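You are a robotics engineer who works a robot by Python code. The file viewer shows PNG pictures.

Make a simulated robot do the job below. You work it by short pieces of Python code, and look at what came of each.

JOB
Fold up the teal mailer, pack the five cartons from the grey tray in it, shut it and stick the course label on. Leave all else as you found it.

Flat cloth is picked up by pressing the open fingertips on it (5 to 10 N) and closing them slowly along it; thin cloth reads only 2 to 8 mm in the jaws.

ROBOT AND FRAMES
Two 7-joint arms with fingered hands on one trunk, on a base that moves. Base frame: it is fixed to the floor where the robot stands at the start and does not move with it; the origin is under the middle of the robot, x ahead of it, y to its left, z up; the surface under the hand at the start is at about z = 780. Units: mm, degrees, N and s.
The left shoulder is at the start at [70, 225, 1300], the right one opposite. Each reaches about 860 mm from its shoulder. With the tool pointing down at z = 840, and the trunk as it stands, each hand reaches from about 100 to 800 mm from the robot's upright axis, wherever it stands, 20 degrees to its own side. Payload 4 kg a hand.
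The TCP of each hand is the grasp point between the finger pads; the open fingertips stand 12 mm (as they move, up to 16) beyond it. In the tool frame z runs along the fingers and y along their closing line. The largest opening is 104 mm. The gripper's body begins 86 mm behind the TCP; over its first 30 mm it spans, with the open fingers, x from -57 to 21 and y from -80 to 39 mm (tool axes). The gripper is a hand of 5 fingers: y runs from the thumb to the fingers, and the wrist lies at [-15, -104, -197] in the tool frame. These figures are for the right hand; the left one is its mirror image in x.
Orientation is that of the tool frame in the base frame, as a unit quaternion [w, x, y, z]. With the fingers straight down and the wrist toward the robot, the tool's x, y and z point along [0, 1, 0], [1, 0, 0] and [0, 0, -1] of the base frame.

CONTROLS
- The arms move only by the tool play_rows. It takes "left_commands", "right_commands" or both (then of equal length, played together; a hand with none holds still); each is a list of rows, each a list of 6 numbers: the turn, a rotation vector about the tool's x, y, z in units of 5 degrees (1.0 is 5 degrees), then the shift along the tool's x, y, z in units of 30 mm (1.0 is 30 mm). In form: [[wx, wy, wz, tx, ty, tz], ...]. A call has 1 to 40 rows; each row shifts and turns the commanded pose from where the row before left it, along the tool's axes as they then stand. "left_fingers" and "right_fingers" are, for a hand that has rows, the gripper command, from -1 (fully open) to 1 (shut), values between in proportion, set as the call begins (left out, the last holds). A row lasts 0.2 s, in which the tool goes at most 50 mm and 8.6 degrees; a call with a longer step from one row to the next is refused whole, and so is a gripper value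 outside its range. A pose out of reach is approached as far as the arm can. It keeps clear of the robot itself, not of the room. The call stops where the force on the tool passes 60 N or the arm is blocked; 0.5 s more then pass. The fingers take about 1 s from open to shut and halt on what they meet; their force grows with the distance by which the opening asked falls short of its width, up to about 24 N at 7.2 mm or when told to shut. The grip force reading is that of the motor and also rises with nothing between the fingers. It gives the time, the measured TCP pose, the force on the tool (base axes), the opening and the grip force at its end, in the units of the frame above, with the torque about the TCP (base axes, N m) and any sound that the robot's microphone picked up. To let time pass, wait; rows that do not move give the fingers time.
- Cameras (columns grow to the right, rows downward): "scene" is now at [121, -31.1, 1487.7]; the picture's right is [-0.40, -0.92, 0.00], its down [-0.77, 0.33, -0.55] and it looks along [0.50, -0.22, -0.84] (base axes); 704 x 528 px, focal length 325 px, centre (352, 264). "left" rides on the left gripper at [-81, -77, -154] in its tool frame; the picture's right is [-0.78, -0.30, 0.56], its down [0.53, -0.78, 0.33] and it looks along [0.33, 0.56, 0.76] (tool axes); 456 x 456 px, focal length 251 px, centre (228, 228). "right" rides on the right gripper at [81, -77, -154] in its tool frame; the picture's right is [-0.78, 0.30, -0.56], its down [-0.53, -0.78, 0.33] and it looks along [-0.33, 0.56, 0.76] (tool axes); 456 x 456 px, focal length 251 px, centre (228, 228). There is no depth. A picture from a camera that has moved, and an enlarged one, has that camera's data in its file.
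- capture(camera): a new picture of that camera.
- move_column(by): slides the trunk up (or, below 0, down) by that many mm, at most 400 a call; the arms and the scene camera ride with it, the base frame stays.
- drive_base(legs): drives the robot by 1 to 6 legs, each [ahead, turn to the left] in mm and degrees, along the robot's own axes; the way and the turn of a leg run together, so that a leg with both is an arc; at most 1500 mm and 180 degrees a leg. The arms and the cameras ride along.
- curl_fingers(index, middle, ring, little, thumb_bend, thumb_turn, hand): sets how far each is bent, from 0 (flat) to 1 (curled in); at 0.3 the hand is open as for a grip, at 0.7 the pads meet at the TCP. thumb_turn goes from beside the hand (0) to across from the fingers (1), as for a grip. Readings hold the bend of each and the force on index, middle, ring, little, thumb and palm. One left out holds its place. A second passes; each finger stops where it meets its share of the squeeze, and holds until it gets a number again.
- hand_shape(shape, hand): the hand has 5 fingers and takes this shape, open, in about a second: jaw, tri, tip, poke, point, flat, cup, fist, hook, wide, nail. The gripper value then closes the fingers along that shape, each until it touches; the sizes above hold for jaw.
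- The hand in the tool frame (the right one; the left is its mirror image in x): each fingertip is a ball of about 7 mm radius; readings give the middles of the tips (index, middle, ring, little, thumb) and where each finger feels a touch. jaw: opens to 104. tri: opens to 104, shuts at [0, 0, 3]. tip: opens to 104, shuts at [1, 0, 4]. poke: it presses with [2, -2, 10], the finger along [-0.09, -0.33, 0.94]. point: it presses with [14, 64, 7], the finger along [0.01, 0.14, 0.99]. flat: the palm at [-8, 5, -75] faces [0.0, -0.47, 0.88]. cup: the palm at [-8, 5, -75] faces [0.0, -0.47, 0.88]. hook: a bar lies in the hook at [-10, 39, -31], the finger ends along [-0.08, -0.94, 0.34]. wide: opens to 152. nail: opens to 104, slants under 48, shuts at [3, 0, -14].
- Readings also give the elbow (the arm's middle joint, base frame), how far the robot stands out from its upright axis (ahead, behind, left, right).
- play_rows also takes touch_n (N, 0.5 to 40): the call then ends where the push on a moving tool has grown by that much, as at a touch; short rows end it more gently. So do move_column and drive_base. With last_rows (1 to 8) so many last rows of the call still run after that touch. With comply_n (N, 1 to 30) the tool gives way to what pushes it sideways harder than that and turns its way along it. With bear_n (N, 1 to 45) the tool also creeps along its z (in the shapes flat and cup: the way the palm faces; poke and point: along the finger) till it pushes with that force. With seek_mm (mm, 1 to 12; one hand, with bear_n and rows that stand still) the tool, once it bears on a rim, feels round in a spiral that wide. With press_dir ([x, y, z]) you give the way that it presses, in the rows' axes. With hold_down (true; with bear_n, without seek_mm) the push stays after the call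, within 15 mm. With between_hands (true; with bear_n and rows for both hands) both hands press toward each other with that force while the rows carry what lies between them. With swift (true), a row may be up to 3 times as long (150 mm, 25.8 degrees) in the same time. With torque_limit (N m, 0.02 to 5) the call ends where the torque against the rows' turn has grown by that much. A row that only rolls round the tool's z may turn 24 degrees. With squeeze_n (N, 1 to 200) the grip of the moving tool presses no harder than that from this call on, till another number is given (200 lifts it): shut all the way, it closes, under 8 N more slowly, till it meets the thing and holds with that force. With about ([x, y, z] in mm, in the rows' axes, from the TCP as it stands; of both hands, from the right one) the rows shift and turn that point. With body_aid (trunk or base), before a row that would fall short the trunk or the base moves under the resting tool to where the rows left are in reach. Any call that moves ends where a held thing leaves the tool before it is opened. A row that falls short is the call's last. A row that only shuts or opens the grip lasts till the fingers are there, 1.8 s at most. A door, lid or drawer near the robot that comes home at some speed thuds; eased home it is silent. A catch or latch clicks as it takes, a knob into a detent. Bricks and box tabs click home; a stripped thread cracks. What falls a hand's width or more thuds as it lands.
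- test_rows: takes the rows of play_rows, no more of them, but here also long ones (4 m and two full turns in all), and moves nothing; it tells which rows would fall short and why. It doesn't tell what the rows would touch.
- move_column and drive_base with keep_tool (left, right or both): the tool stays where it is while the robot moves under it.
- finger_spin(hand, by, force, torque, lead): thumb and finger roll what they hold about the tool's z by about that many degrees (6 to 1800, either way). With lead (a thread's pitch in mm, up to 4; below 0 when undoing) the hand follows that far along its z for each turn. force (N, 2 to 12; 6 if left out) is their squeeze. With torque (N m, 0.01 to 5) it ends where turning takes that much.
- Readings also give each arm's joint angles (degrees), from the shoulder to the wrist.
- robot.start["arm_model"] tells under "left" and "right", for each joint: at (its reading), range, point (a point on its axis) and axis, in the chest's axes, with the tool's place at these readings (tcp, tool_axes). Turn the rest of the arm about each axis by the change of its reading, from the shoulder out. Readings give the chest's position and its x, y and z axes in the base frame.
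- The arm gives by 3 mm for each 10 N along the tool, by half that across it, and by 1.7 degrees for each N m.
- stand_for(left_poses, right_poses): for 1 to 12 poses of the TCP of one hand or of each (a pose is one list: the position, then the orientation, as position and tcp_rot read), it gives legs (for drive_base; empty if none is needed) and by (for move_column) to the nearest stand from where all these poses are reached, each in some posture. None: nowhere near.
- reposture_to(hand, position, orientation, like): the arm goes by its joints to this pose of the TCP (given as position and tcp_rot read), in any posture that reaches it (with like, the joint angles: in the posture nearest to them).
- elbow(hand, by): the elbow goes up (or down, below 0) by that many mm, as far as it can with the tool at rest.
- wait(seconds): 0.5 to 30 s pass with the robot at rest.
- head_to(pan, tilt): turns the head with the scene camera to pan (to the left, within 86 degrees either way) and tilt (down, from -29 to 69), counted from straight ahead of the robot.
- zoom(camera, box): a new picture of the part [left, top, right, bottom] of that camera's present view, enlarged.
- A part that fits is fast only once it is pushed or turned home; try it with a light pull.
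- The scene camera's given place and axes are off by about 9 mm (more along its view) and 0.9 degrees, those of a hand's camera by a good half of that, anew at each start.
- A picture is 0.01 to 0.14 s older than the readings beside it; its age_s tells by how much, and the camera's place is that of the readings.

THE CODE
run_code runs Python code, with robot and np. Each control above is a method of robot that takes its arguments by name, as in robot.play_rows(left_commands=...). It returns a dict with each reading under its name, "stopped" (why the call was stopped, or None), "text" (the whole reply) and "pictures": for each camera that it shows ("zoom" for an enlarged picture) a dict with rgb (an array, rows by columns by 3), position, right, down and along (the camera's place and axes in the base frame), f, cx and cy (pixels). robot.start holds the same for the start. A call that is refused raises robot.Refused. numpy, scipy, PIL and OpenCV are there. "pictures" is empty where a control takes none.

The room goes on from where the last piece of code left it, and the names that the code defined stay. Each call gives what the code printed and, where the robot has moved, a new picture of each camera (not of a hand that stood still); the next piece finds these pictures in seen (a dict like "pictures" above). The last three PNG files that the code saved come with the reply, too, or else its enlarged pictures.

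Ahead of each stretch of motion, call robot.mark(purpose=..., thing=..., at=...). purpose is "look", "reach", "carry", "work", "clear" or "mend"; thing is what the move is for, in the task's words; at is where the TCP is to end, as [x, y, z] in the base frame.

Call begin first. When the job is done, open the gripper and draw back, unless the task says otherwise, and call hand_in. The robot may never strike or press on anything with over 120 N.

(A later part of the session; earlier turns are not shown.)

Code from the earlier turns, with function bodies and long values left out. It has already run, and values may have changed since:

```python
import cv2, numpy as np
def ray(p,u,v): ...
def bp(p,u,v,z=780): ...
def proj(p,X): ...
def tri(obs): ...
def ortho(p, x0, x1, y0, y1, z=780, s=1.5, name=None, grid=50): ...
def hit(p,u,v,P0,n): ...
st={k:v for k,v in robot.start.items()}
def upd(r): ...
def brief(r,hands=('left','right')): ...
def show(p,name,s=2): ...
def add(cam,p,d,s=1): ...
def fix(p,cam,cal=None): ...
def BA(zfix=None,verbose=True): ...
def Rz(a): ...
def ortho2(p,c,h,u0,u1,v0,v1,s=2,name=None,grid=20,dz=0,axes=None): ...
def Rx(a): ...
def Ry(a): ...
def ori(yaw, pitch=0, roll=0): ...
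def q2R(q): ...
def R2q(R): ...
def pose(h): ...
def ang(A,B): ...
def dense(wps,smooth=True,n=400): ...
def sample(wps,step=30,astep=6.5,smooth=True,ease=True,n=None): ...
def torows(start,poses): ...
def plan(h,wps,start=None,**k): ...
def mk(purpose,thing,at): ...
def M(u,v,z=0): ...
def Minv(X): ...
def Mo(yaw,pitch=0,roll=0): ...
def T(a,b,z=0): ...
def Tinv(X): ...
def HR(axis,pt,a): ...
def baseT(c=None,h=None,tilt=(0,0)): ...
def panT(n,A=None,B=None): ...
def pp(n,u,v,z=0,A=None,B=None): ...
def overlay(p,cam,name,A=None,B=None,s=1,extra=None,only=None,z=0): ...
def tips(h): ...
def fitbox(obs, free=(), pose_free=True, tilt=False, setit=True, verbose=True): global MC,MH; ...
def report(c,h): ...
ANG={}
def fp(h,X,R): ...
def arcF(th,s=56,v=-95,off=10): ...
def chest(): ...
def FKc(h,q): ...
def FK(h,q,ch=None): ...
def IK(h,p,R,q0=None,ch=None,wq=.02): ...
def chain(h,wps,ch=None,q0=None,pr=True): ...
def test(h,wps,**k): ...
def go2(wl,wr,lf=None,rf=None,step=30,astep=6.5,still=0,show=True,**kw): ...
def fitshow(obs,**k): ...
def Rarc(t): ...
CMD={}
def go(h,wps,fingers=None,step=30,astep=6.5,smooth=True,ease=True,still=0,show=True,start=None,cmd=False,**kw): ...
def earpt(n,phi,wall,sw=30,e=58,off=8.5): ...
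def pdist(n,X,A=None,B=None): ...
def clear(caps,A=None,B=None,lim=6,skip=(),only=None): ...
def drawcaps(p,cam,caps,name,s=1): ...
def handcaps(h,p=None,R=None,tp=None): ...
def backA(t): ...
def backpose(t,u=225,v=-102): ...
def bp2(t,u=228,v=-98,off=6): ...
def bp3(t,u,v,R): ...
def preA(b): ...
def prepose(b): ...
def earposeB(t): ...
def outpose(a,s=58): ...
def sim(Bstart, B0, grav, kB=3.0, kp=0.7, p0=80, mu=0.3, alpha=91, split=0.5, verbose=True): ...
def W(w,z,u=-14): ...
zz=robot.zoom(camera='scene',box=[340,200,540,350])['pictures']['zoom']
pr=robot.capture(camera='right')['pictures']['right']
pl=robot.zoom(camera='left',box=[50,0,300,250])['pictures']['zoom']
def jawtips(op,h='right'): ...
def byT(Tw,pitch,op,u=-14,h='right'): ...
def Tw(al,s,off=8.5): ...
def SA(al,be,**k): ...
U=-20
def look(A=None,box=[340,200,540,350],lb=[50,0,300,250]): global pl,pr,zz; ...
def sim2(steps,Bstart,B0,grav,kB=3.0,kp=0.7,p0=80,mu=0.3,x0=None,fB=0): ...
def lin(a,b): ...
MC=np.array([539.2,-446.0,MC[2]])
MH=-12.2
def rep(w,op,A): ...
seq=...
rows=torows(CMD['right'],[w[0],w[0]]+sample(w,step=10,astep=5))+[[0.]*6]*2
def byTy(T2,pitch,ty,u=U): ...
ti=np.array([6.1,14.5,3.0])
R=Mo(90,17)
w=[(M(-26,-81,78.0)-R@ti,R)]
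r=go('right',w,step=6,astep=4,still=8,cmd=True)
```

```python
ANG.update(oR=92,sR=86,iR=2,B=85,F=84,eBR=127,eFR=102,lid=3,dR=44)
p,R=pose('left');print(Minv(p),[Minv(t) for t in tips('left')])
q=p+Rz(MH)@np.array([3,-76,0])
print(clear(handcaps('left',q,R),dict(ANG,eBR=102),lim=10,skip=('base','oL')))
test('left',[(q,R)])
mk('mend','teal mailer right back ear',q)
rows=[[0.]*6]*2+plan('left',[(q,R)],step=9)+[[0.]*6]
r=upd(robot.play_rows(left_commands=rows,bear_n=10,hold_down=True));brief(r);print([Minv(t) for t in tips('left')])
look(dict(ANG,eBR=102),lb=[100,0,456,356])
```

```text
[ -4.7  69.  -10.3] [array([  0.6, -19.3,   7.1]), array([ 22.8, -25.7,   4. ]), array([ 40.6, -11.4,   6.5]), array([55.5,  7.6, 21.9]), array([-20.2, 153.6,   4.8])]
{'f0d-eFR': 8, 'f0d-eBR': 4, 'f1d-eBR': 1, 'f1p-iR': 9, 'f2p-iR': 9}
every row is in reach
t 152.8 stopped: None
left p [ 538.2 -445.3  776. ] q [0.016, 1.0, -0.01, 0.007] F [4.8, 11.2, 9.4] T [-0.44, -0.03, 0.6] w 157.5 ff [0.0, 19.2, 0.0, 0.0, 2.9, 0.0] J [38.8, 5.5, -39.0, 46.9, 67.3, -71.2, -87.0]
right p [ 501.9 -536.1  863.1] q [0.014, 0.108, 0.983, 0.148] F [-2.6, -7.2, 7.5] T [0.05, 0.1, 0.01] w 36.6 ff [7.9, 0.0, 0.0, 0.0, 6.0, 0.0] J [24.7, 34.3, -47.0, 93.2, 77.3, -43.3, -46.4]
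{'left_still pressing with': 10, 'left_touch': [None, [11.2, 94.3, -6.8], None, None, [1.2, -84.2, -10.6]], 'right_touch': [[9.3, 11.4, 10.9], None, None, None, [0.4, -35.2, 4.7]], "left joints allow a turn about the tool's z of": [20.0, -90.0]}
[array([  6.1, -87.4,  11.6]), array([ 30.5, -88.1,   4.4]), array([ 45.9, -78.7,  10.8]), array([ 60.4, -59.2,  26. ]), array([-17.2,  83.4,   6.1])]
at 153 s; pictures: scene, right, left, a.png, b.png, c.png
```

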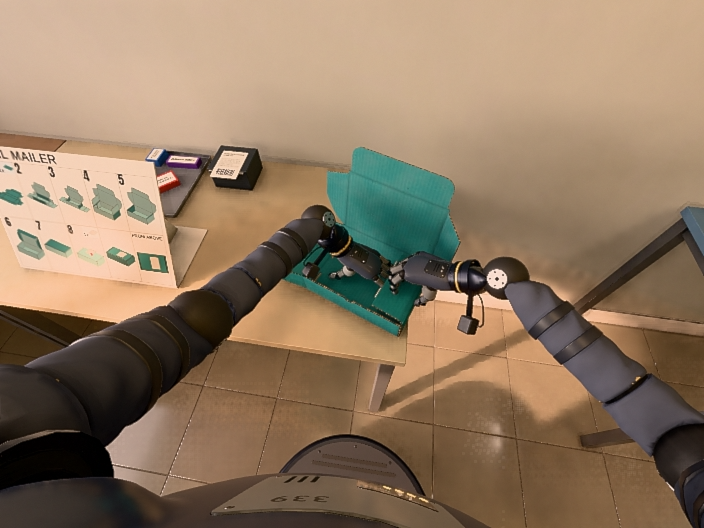

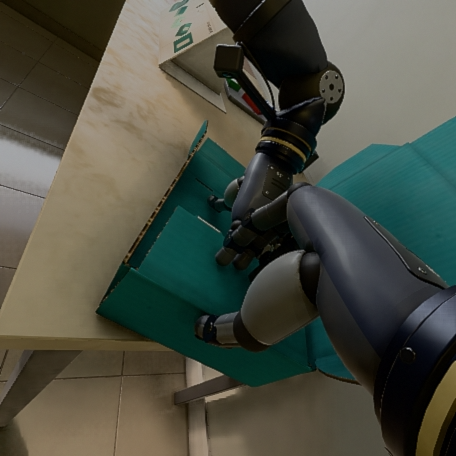

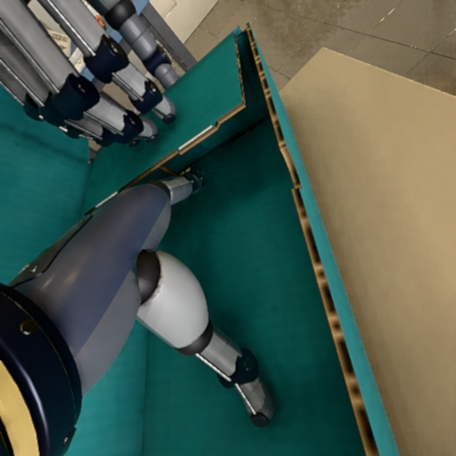

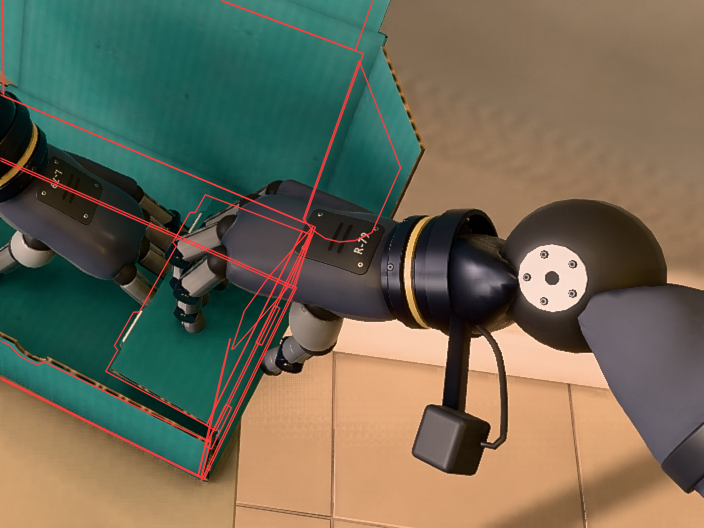

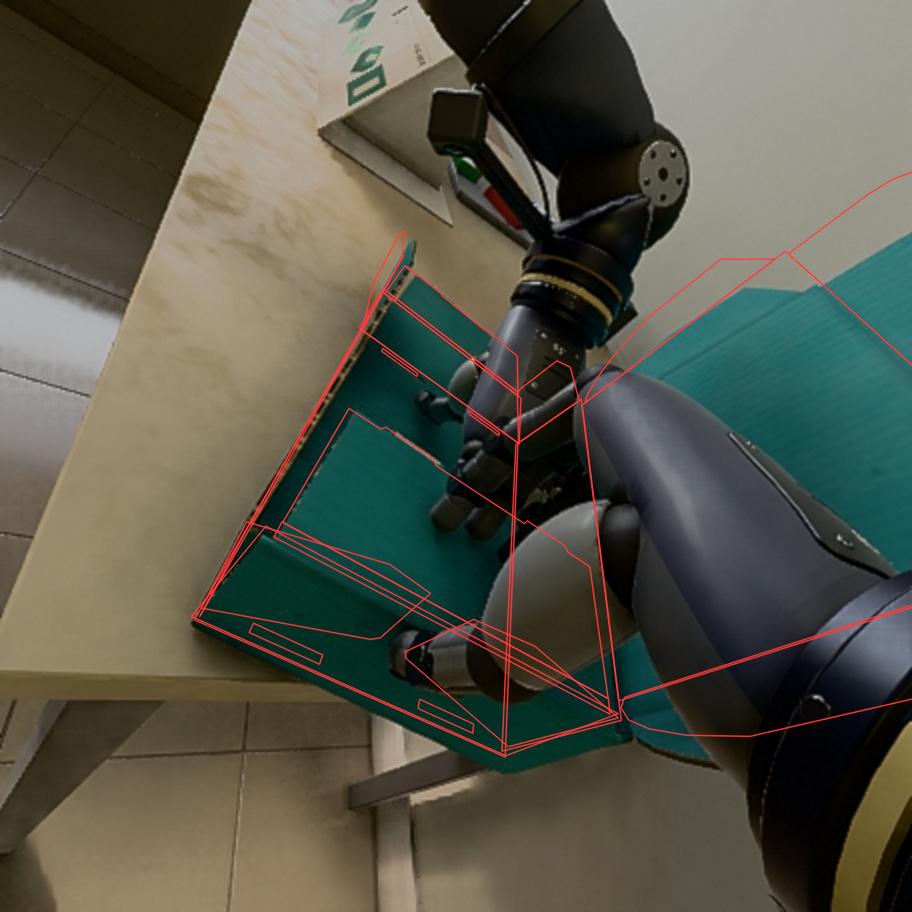

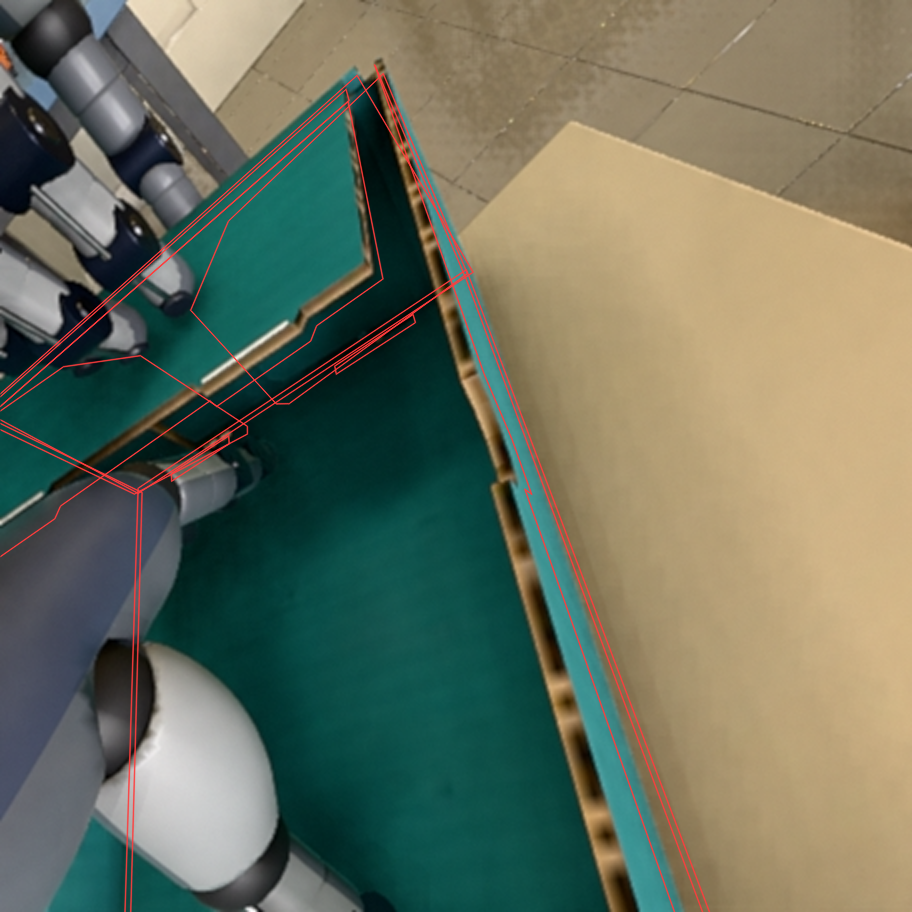

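```python
z7=robot.zoom(camera='left',box=[130,130,230,230])['pictures']['zoom']
z8=robot.zoom(camera='scene',box=[270,130,480,345])['pictures']['zoom']
fitshow([(zz,'scene',dict(Rinner_near=(112,374),baseFR=(205,482),Rflap1=(424,150),lidR=(386,36),notchR=(44,358)),1),(pr,'right',dict(Rinner_near=(355,412),baseFR=(192,624),baseBR=(505,773),Router_near=(258,535),Rflap2=(718,768),Lflap1=(742,289)),2),(pl,'left',dict(Rinner_near=(372,270),notchR=(463,376),notchL=(493,486),FwallR=(375,66)),2)],free=['oR','iR','F','B','lid'])
overlay(z8,'scene','a.png');overlay(z7,'left','b.png',s=2,A=dict(ANG,eBR=118));overlay(pr,'right','c.png',s=2)
print([Minv(t) for t in tips('left')],[Minv(t) for t in tips('right')])
```

```text
c [ 541.1 -451.6] h -13.98 z/tilt [782.8   0.   -0. ] {'oR': np.float64(91.2), 'iR': np.float64(2.3), 'F': np.float64(84.6), 'B': np.float64(85.9), 'lid': np.float64(-5.3)}
{'Rinner_near': (-2.3, 1.2), 'lidR': (1.7, 2.6), 'notchR': (4.9, 1.1), 'baseFR': (0.2, -2.5), 'baseBR': (-0.8, -2.6), 'Rflap2': (35.4, 0.2), 'FwallR': (-0.8, -2.7)}
moved [ 1.9 -5.6  0. ] -1.78
[array([  5.7, -82.2,  11.6]), array([ 30.1, -82.1,   4.4]), array([ 45.1, -72.2,  10.8]), array([ 59.1, -52.3,  26. ]), array([-23. ,  87.8,   6.1])] [array([-24.3, -79.8,  80.9]), array([ -7. , -73. ,  81.8]), array([ 10. , -79. ,  83.2]), array([ 24.4, -80.3,  95.2]), array([ -16.1, -130.9,   64.9])]
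at 153 s; pictures: a.png, b.png, c.png
```

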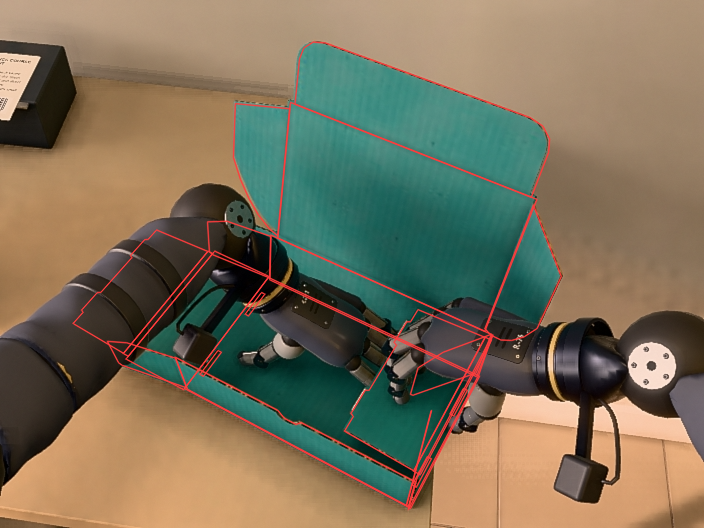

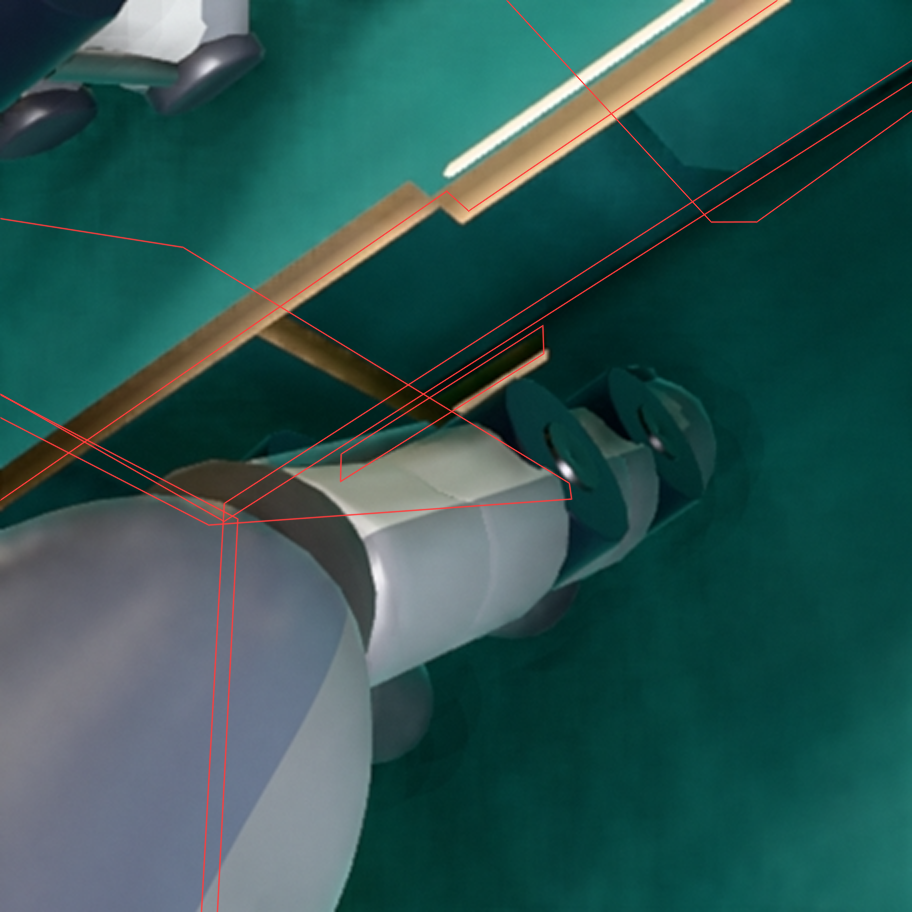

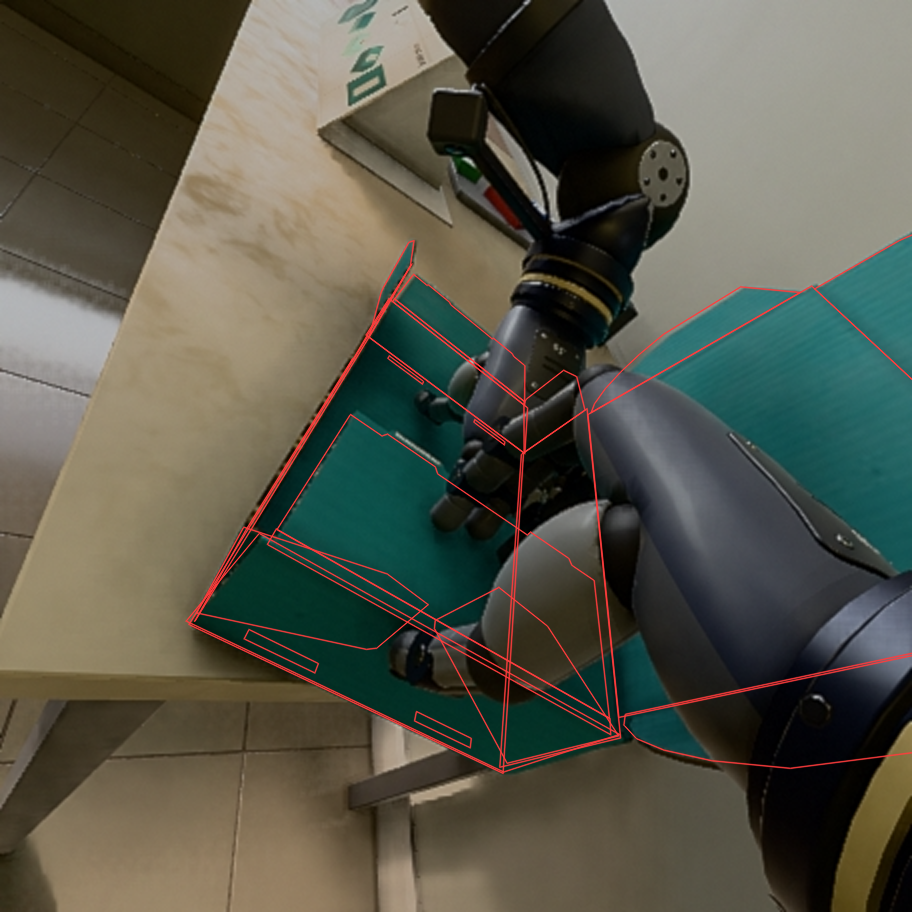

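```python
ANG.update(eBR=121,eFR=97)
d=Rz(MH)@np.array([-3,24,0]);p,R=pose('left')
mk('mend','teal mailer right back ear',p+d)
rows=plan('left',[(p+d,R)],step=10)
r=upd(robot.play_rows(left_commands=rows,bear_n=10,hold_down=True));brief(r);print([Minv(t) for t in tips('left')])
r=upd(robot.curl_fingers(index=0,middle=0,ring=0,little=0,hand='left'));brief(r);print([Minv(t) for t in tips('left')],r['left_bend'])
z7=robot.zoom(camera='left',box=[100,80,300,280])['pictures']['zoom'];overlay(z7,'left','b.png',s=2)
```

```text
t 154.3 stopped: None
left p [ 540.  -431.1  773.9] q [0.01, 1.0, -0.015, 0.005] F [2.0, -4.3, 9.5] T [0.04, -0.04, 0.37] w 157.8 ff [0.0, 6.1, 0.0, 0.1, 5.4, 0.1] J [39.5, 6.2, -38.8, 45.6, 67.7, -72.2, -88.7]
right p [ 500.7 -535.3  861.2] q [0.013, 0.107, 0.983, 0.151] F [-1.4, 0.3, 4.5] T [0.12, 0.02, 0.03] w 32.4 ff [4.4, 1.3, 0.0, 0.0, 1.9, 0.1] J [24.6, 34.0, -47.1, 93.0, 77.5, -43.1, -46.8]
{'left_still pressing with': 10, 'left_touch': [None, [9.5, 99.1, -8.0], None, None, [0.6, -85.0, -10.1]], 'right_touch': [[9.6, 17.7, 12.2], [-12.0, 15.7, 11.8], None, None, [-0.7, -30.6, 4.4]], "left joints allow a turn about the tool's z of": [20.0, -100.0]}
[array([  3.2, -68.3,   8.4]), array([ 25.2, -73.7,   4.3]), array([ 42.8, -58.7,   7.5]), array([ 57. , -39.1,  22.8]), array([-24.5, 102.5,   5.7])]
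t 155.1 stopped: None
left p [ 537.9 -426.2  772.9] q [-0.005, 1.0, -0.014, 0.003] F [2.2, 0.6, 7.0] T [0.88, 0.04, 0.29] w 162.6 ff [0.1, 5.2, 0.0, 0.0, 8.2, 0.0] J [39.8, 6.3, -39.5, 45.4, 66.6, -72.1, -88.0]
right p [ 500.7 -534.4  862.2] q [0.012, 0.106, 0.983, 0.151] F [-3.3, -3.2, 7.2] T [0.16, 0.06, 0.03] w 33.1 ff [7.0, 1.2, 0.0, 0.0, 2.8, 0.0] J [24.6, 34.1, -47.0, 93.1, 77.6, -43.1, -46.8]
{'left_mean force': [0.66, -2.23, 7.94], 'left_touch': [None, [8.1, 110.0, -20.8], None, None, [1.8, -83.7, -9.5]], 'right_mean force': [-2.13, -1.79, 6.12], 'right_touch': [[10.2, 17.3, 12.3], [-12.0, 14.3, 11.9], None, None, [0.1, -32.8, 4.7]]}
[array([  0.4, -70.1,   9.9]), array([ 25.5, -77.6,   7.5]), array([ 42.6, -64. ,  13.5]), array([ 59.9, -39.2,  26.8]), array([-26.2, 106.2,   7.1])] [0.02, 0.01, 0.0, 0.0, 0.0, 1.0]
at 155 s; pictures: scene, right, left, b.png
```

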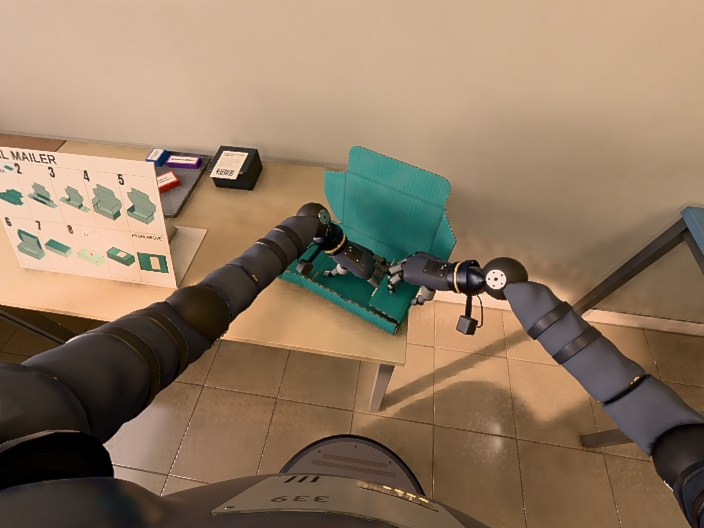

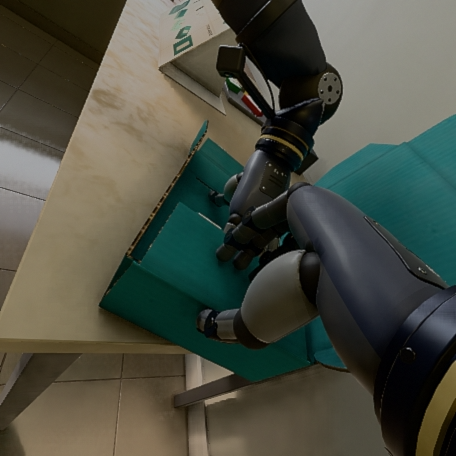

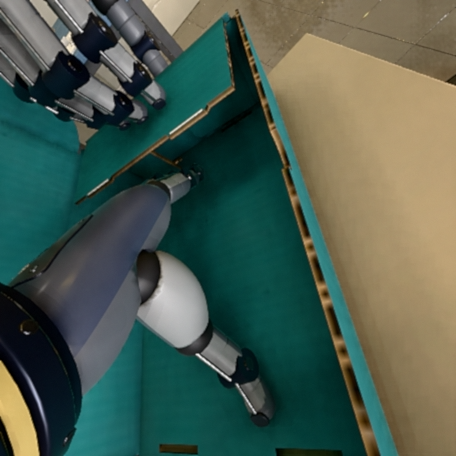

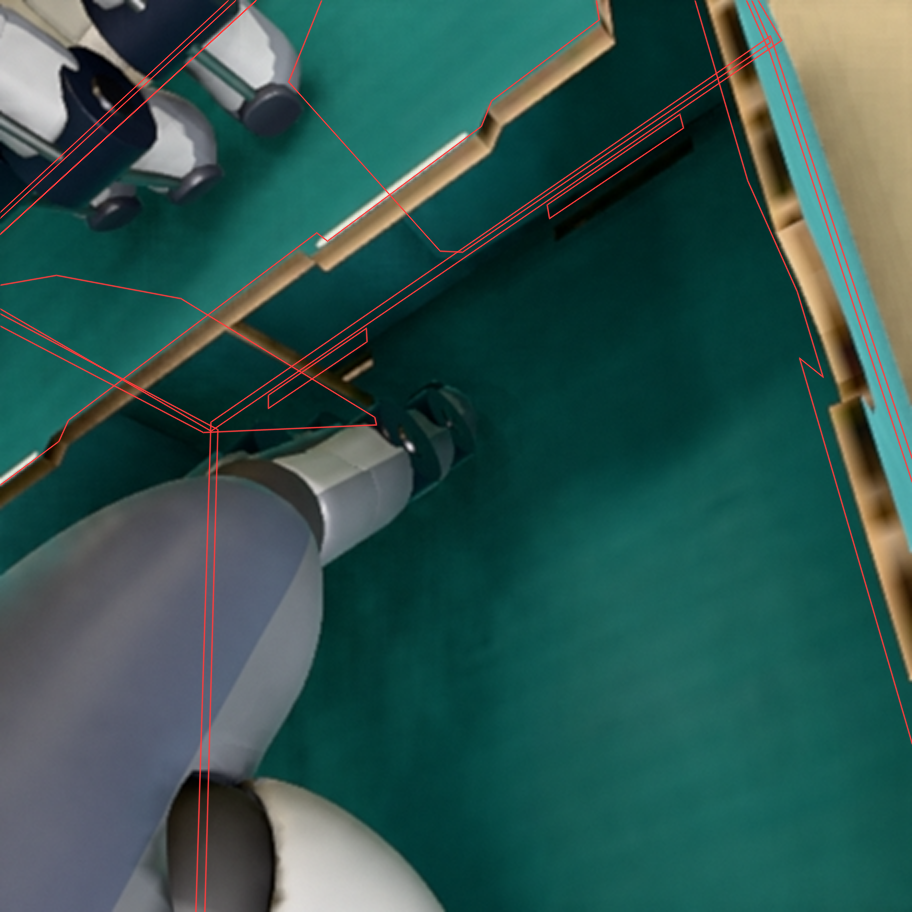

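```python
MC=MC+Rz(MH)@np.array([-1.5,5.0,0]);MH=-13.4
p,R=pose('left');th=np.array(st['left_fingertips'][4]);T0=p+R@th
def byth(dv,dp,du=0):
    Q=R@Rx(-dp);return (T0+Rz(MH)@np.array([du,dv,0])-Q@th,Q)
w=[byth(8,0.5),byth(14,3),byth(8,5.2),byth(-22,5.2,-1)]
tp=np.array(st['left_fingertips']);print([Minv(w[-1][0]+w[-1][1]@t) for t in tp],clear(handcaps('left',*w[-1]),dict(ANG,eBR=100),lim=8,skip=('base','oL')))
mk('mend','teal mailer right back ear',w[-1][0])
rows=plan('left',w,step=7,astep=2)+[[0.]*6]
r=upd(robot.play_rows(left_commands=rows,bear_n=9,hold_down=True));brief(r);print([Minv(t) for t in tips('left')])
z7=robot.zoom(camera='left',box=[100,60,320,280])['pictures']['zoom'];overlay(z7,'left','b.png',s=2,A=dict(ANG,eBR=100))
```

```text
[array([ -0.1, -96.2,  26. ]), array([  24.9, -104.1,   24.8]), array([ 42. , -90.2,  29.9]), array([ 59.4, -64.5,  41.3]), array([-24.7,  79.4,   7.1])] {'f0d-eBR': 7, 'f1d-eBR': 0, 'f0p-iR': 5, 'f1p-iR': 4, 'f2p-iR': 5}
t 156.6 stopped: stopped in row 5 (left hand): the held thing left the tool; the commanded pose is now the measured one
left p [ 544.2 -418.7  775.7] q [0.019, 1.0, -0.015, 0.004] F [-0.5, -0.1, 3.6] T [0.25, -0.01, 0.0] w 166.1 ff [0.0, 0.1, 0.0, 0.1, 3.5, 0.0] J [40.3, 6.9, -37.5, 43.9, 69.1, -73.1, -91.1]
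right p [ 502.1 -534.4  861.4] q [0.013, 0.107, 0.983, 0.151] F [0.9, -0.6, 2.1] T [0.03, 0.0, -0.03] w 31.6 ff [1.7, 0.1, 0.0, 0.1, 1.2, 0.0] J [24.5, 34.2, -46.9, 93.1, 77.5, -42.9, -46.9]
{'left_touch': [None, None, None, None, [-0.4, -84.2, -9.7]], 'right_touch': [[9.7, 16.9, 12.5], None, None, None, [0.4, -30.5, 4.9]], "left joints allow a turn about the tool's z of": [20.0, -100.0], 'stopped in row 5 (left hand)': 'the held thing left the tool; the commanded pose is now the measured one'}
[array([  4.4, -67.4,  21.6]), array([ 29.1, -71.6,  15.5]), array([ 47.3, -59.6,  21. ]), array([ 64.7, -34.5,  33.4]), array([-20.3, 110.5,   5.9])]
at 157 s; pictures: scene, left, b.png
```

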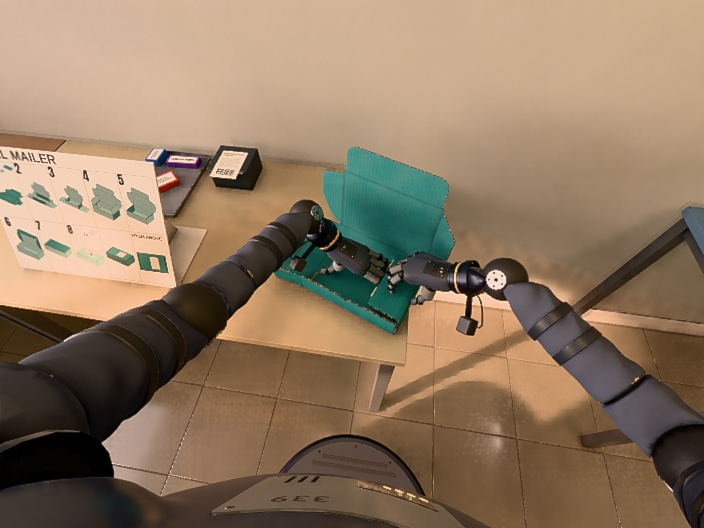

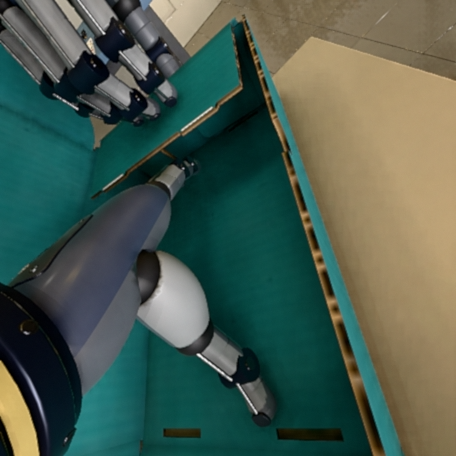

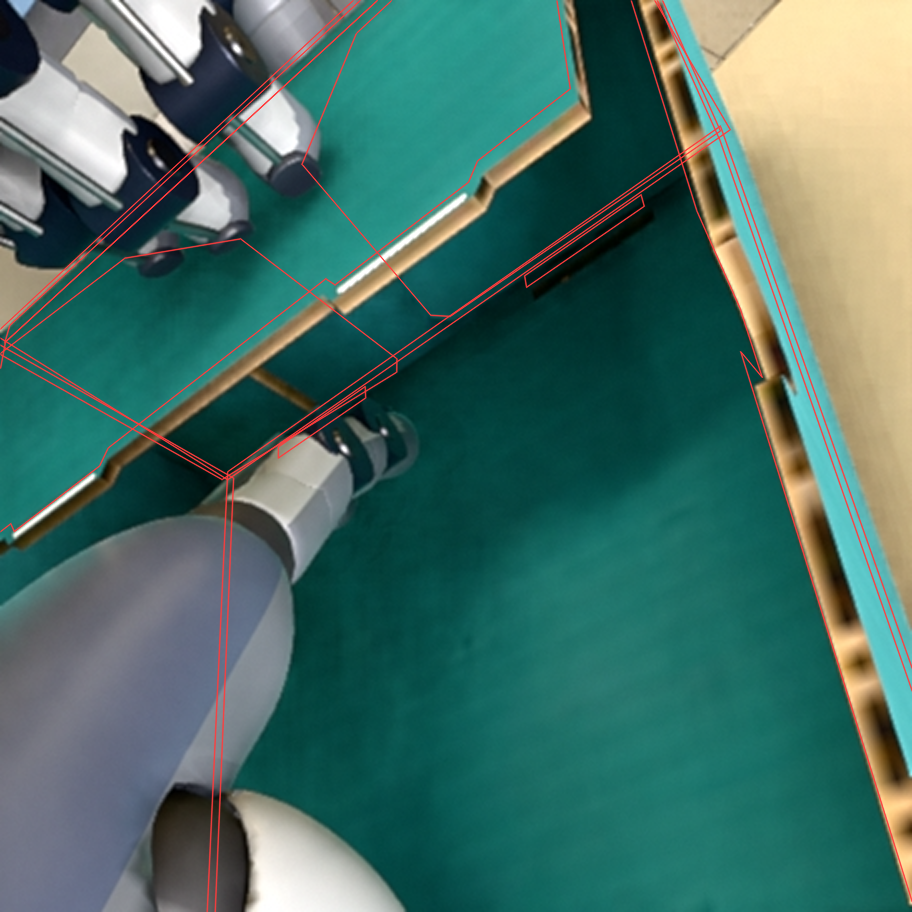

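```python
import inspect
from PIL import Image
for c,n in (('scene','a'),('left','b'),('right','c')):
    p=robot.capture(camera=c)['pictures'][c]
    im=Image.fromarray(p['rgb']);im.resize((im.width*2,im.height*2),Image.LANCZOS).save(n+'.png')
brief(st)
```

```text
t 156.6 stopped: stopped in row 5 (left hand): the held thing left the tool; the commanded pose is now the measured one
left p [ 544.2 -418.7  775.7] q [0.019, 1.0, -0.015, 0.004] F [-0.5, -0.1, 3.6] T [0.25, -0.01, 0.0] w 166.1 ff [0.0, 0.1, 0.0, 0.1, 3.5, 0.0] J [40.3, 6.9, -37.5, 43.9, 69.1, -73.1, -91.1]
right p [ 502.1 -534.4  861.4] q [0.013, 0.107, 0.983, 0.151] F [0.9, -0.6, 2.1] T [0.03, 0.0, -0.03] w 31.6 ff [1.7, 0.1, 0.0, 0.1, 1.2, 0.0] J [24.5, 34.2, -46.9, 93.1, 77.5, -42.9, -46.9]
{"left joints allow a turn about the tool's z of": [20.0, -100.0], 'left_touch': [None, None, None, None, [-0.4, -84.2, -9.7]], 'stopped in row 6 (left hand)': "the force on the tool changed by as much as was asked; the commanded pose now lies on the row's line, as far along as the tool got", 'left_still pressing with': 10, 'stopped in row 3 (left hand)': 'the held thing left the tool; the commanded pose is now the measured one', 'left_mean force': [0.66, -2.23, 7.94], 'right_mean force': [-2.13, -1.79, 6.12], 'stopped in row 5 (left hand)': 'the held thing left the tool; the commanded pose is now the measured one', "right joints allow a turn about the tool's z of": [100.0, -160.0], 'right_touch': [[9.7, 16.9, 12.5], None, None, None, [0.4, -30.5, 4.9]], 'stopped in row 4 (left hand)': 'the held thing left the tool; the commanded pose is now the measured one', 'stopped in row 11 (right hand)': "the force on the tool changed by as much as was asked; the commanded pose now lies on the row's line, as far along as the tool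 got", 'stopped in row 4 (right hand)': 'the held thing left the tool; the commanded pose is now the measured one', 'stopped in row 8 (right hand)': 'the held thing left the tool; the commanded pose is now the measured one'}
at 157 s; pictures: a.png, b.png, c.png
```

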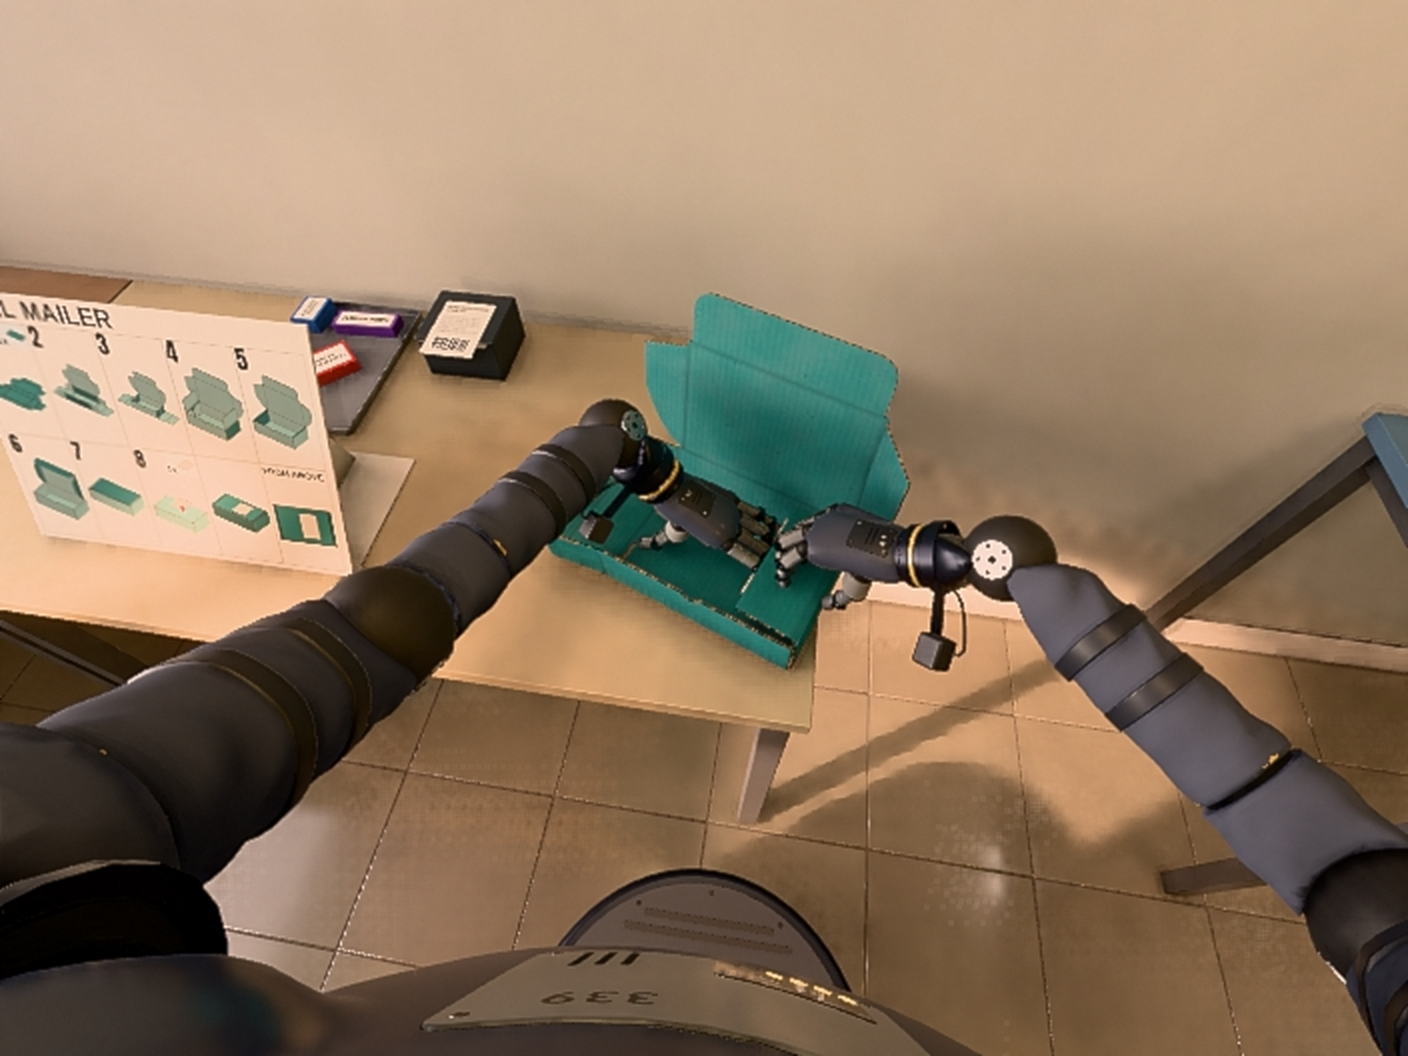

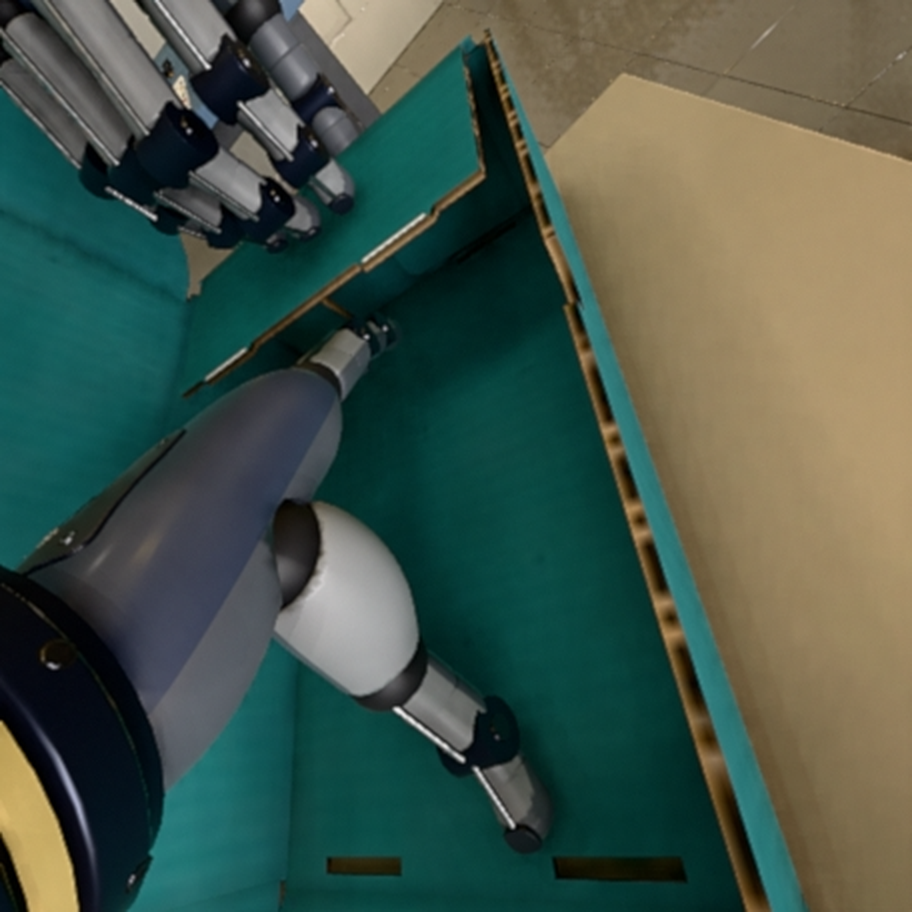

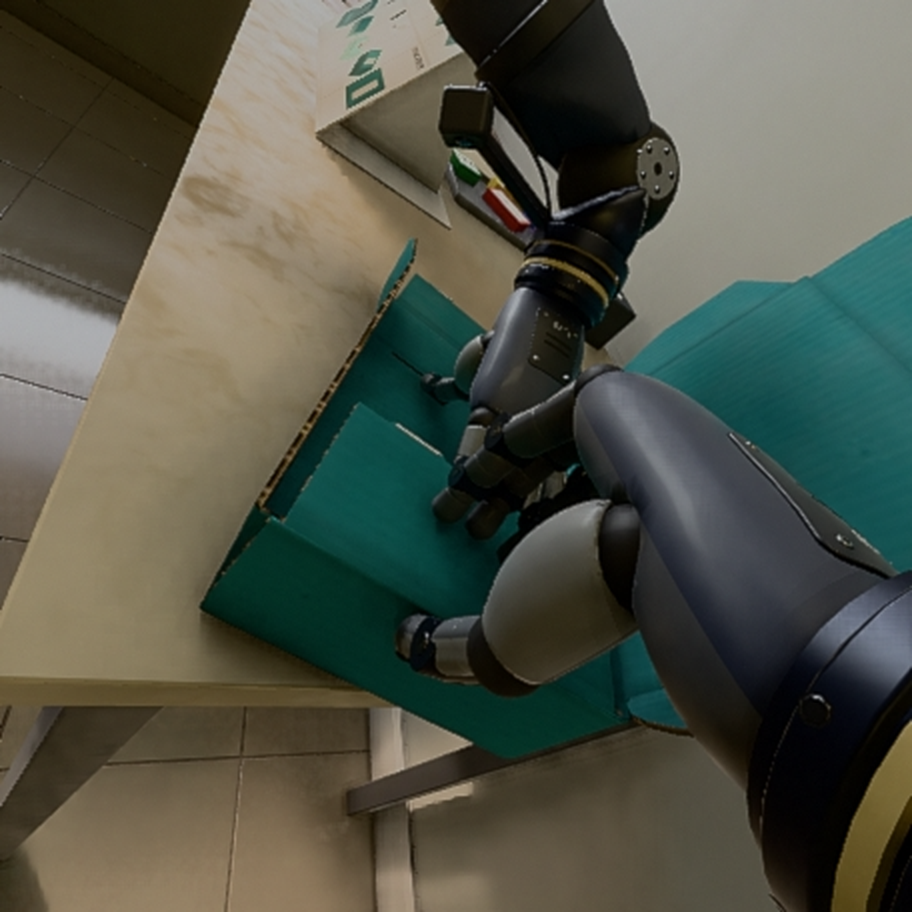

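```python
for k in list(st):
    if k.startswith('stopped in') or 'mean force' in k or 'still pressing' in k: st.pop(k)
pl=robot.capture(camera='left')['pictures']['left'];overlay(pl,'left','b.png',s=2)
pr=robot.capture(camera='right')['pictures']['right'];overlay(pr,'right','c.png',s=2)
zz=robot.zoom(camera='scene',box=[260,130,480,350])['pictures']['zoom'];overlay(zz,'scene','a.png',s=2);print(zz['rgb'].shape)
print(np.array([Minv(t) for t in tips('left')]).round(1));print(np.array([Minv(t) for t in tips('right')]).round(1))
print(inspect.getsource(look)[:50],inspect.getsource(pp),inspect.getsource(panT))
```

```text
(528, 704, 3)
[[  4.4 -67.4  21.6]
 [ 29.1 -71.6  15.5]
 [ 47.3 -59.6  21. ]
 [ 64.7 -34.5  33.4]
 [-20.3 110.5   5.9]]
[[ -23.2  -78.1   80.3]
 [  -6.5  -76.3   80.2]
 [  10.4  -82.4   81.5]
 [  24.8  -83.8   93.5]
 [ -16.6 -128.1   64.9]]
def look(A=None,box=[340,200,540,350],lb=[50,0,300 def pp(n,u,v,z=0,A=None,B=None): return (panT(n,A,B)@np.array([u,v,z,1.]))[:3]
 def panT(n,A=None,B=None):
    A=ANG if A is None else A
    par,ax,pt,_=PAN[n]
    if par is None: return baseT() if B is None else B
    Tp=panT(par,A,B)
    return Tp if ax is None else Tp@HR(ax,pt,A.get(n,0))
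at 157 s; pictures: b.png, c.png, a.png
```

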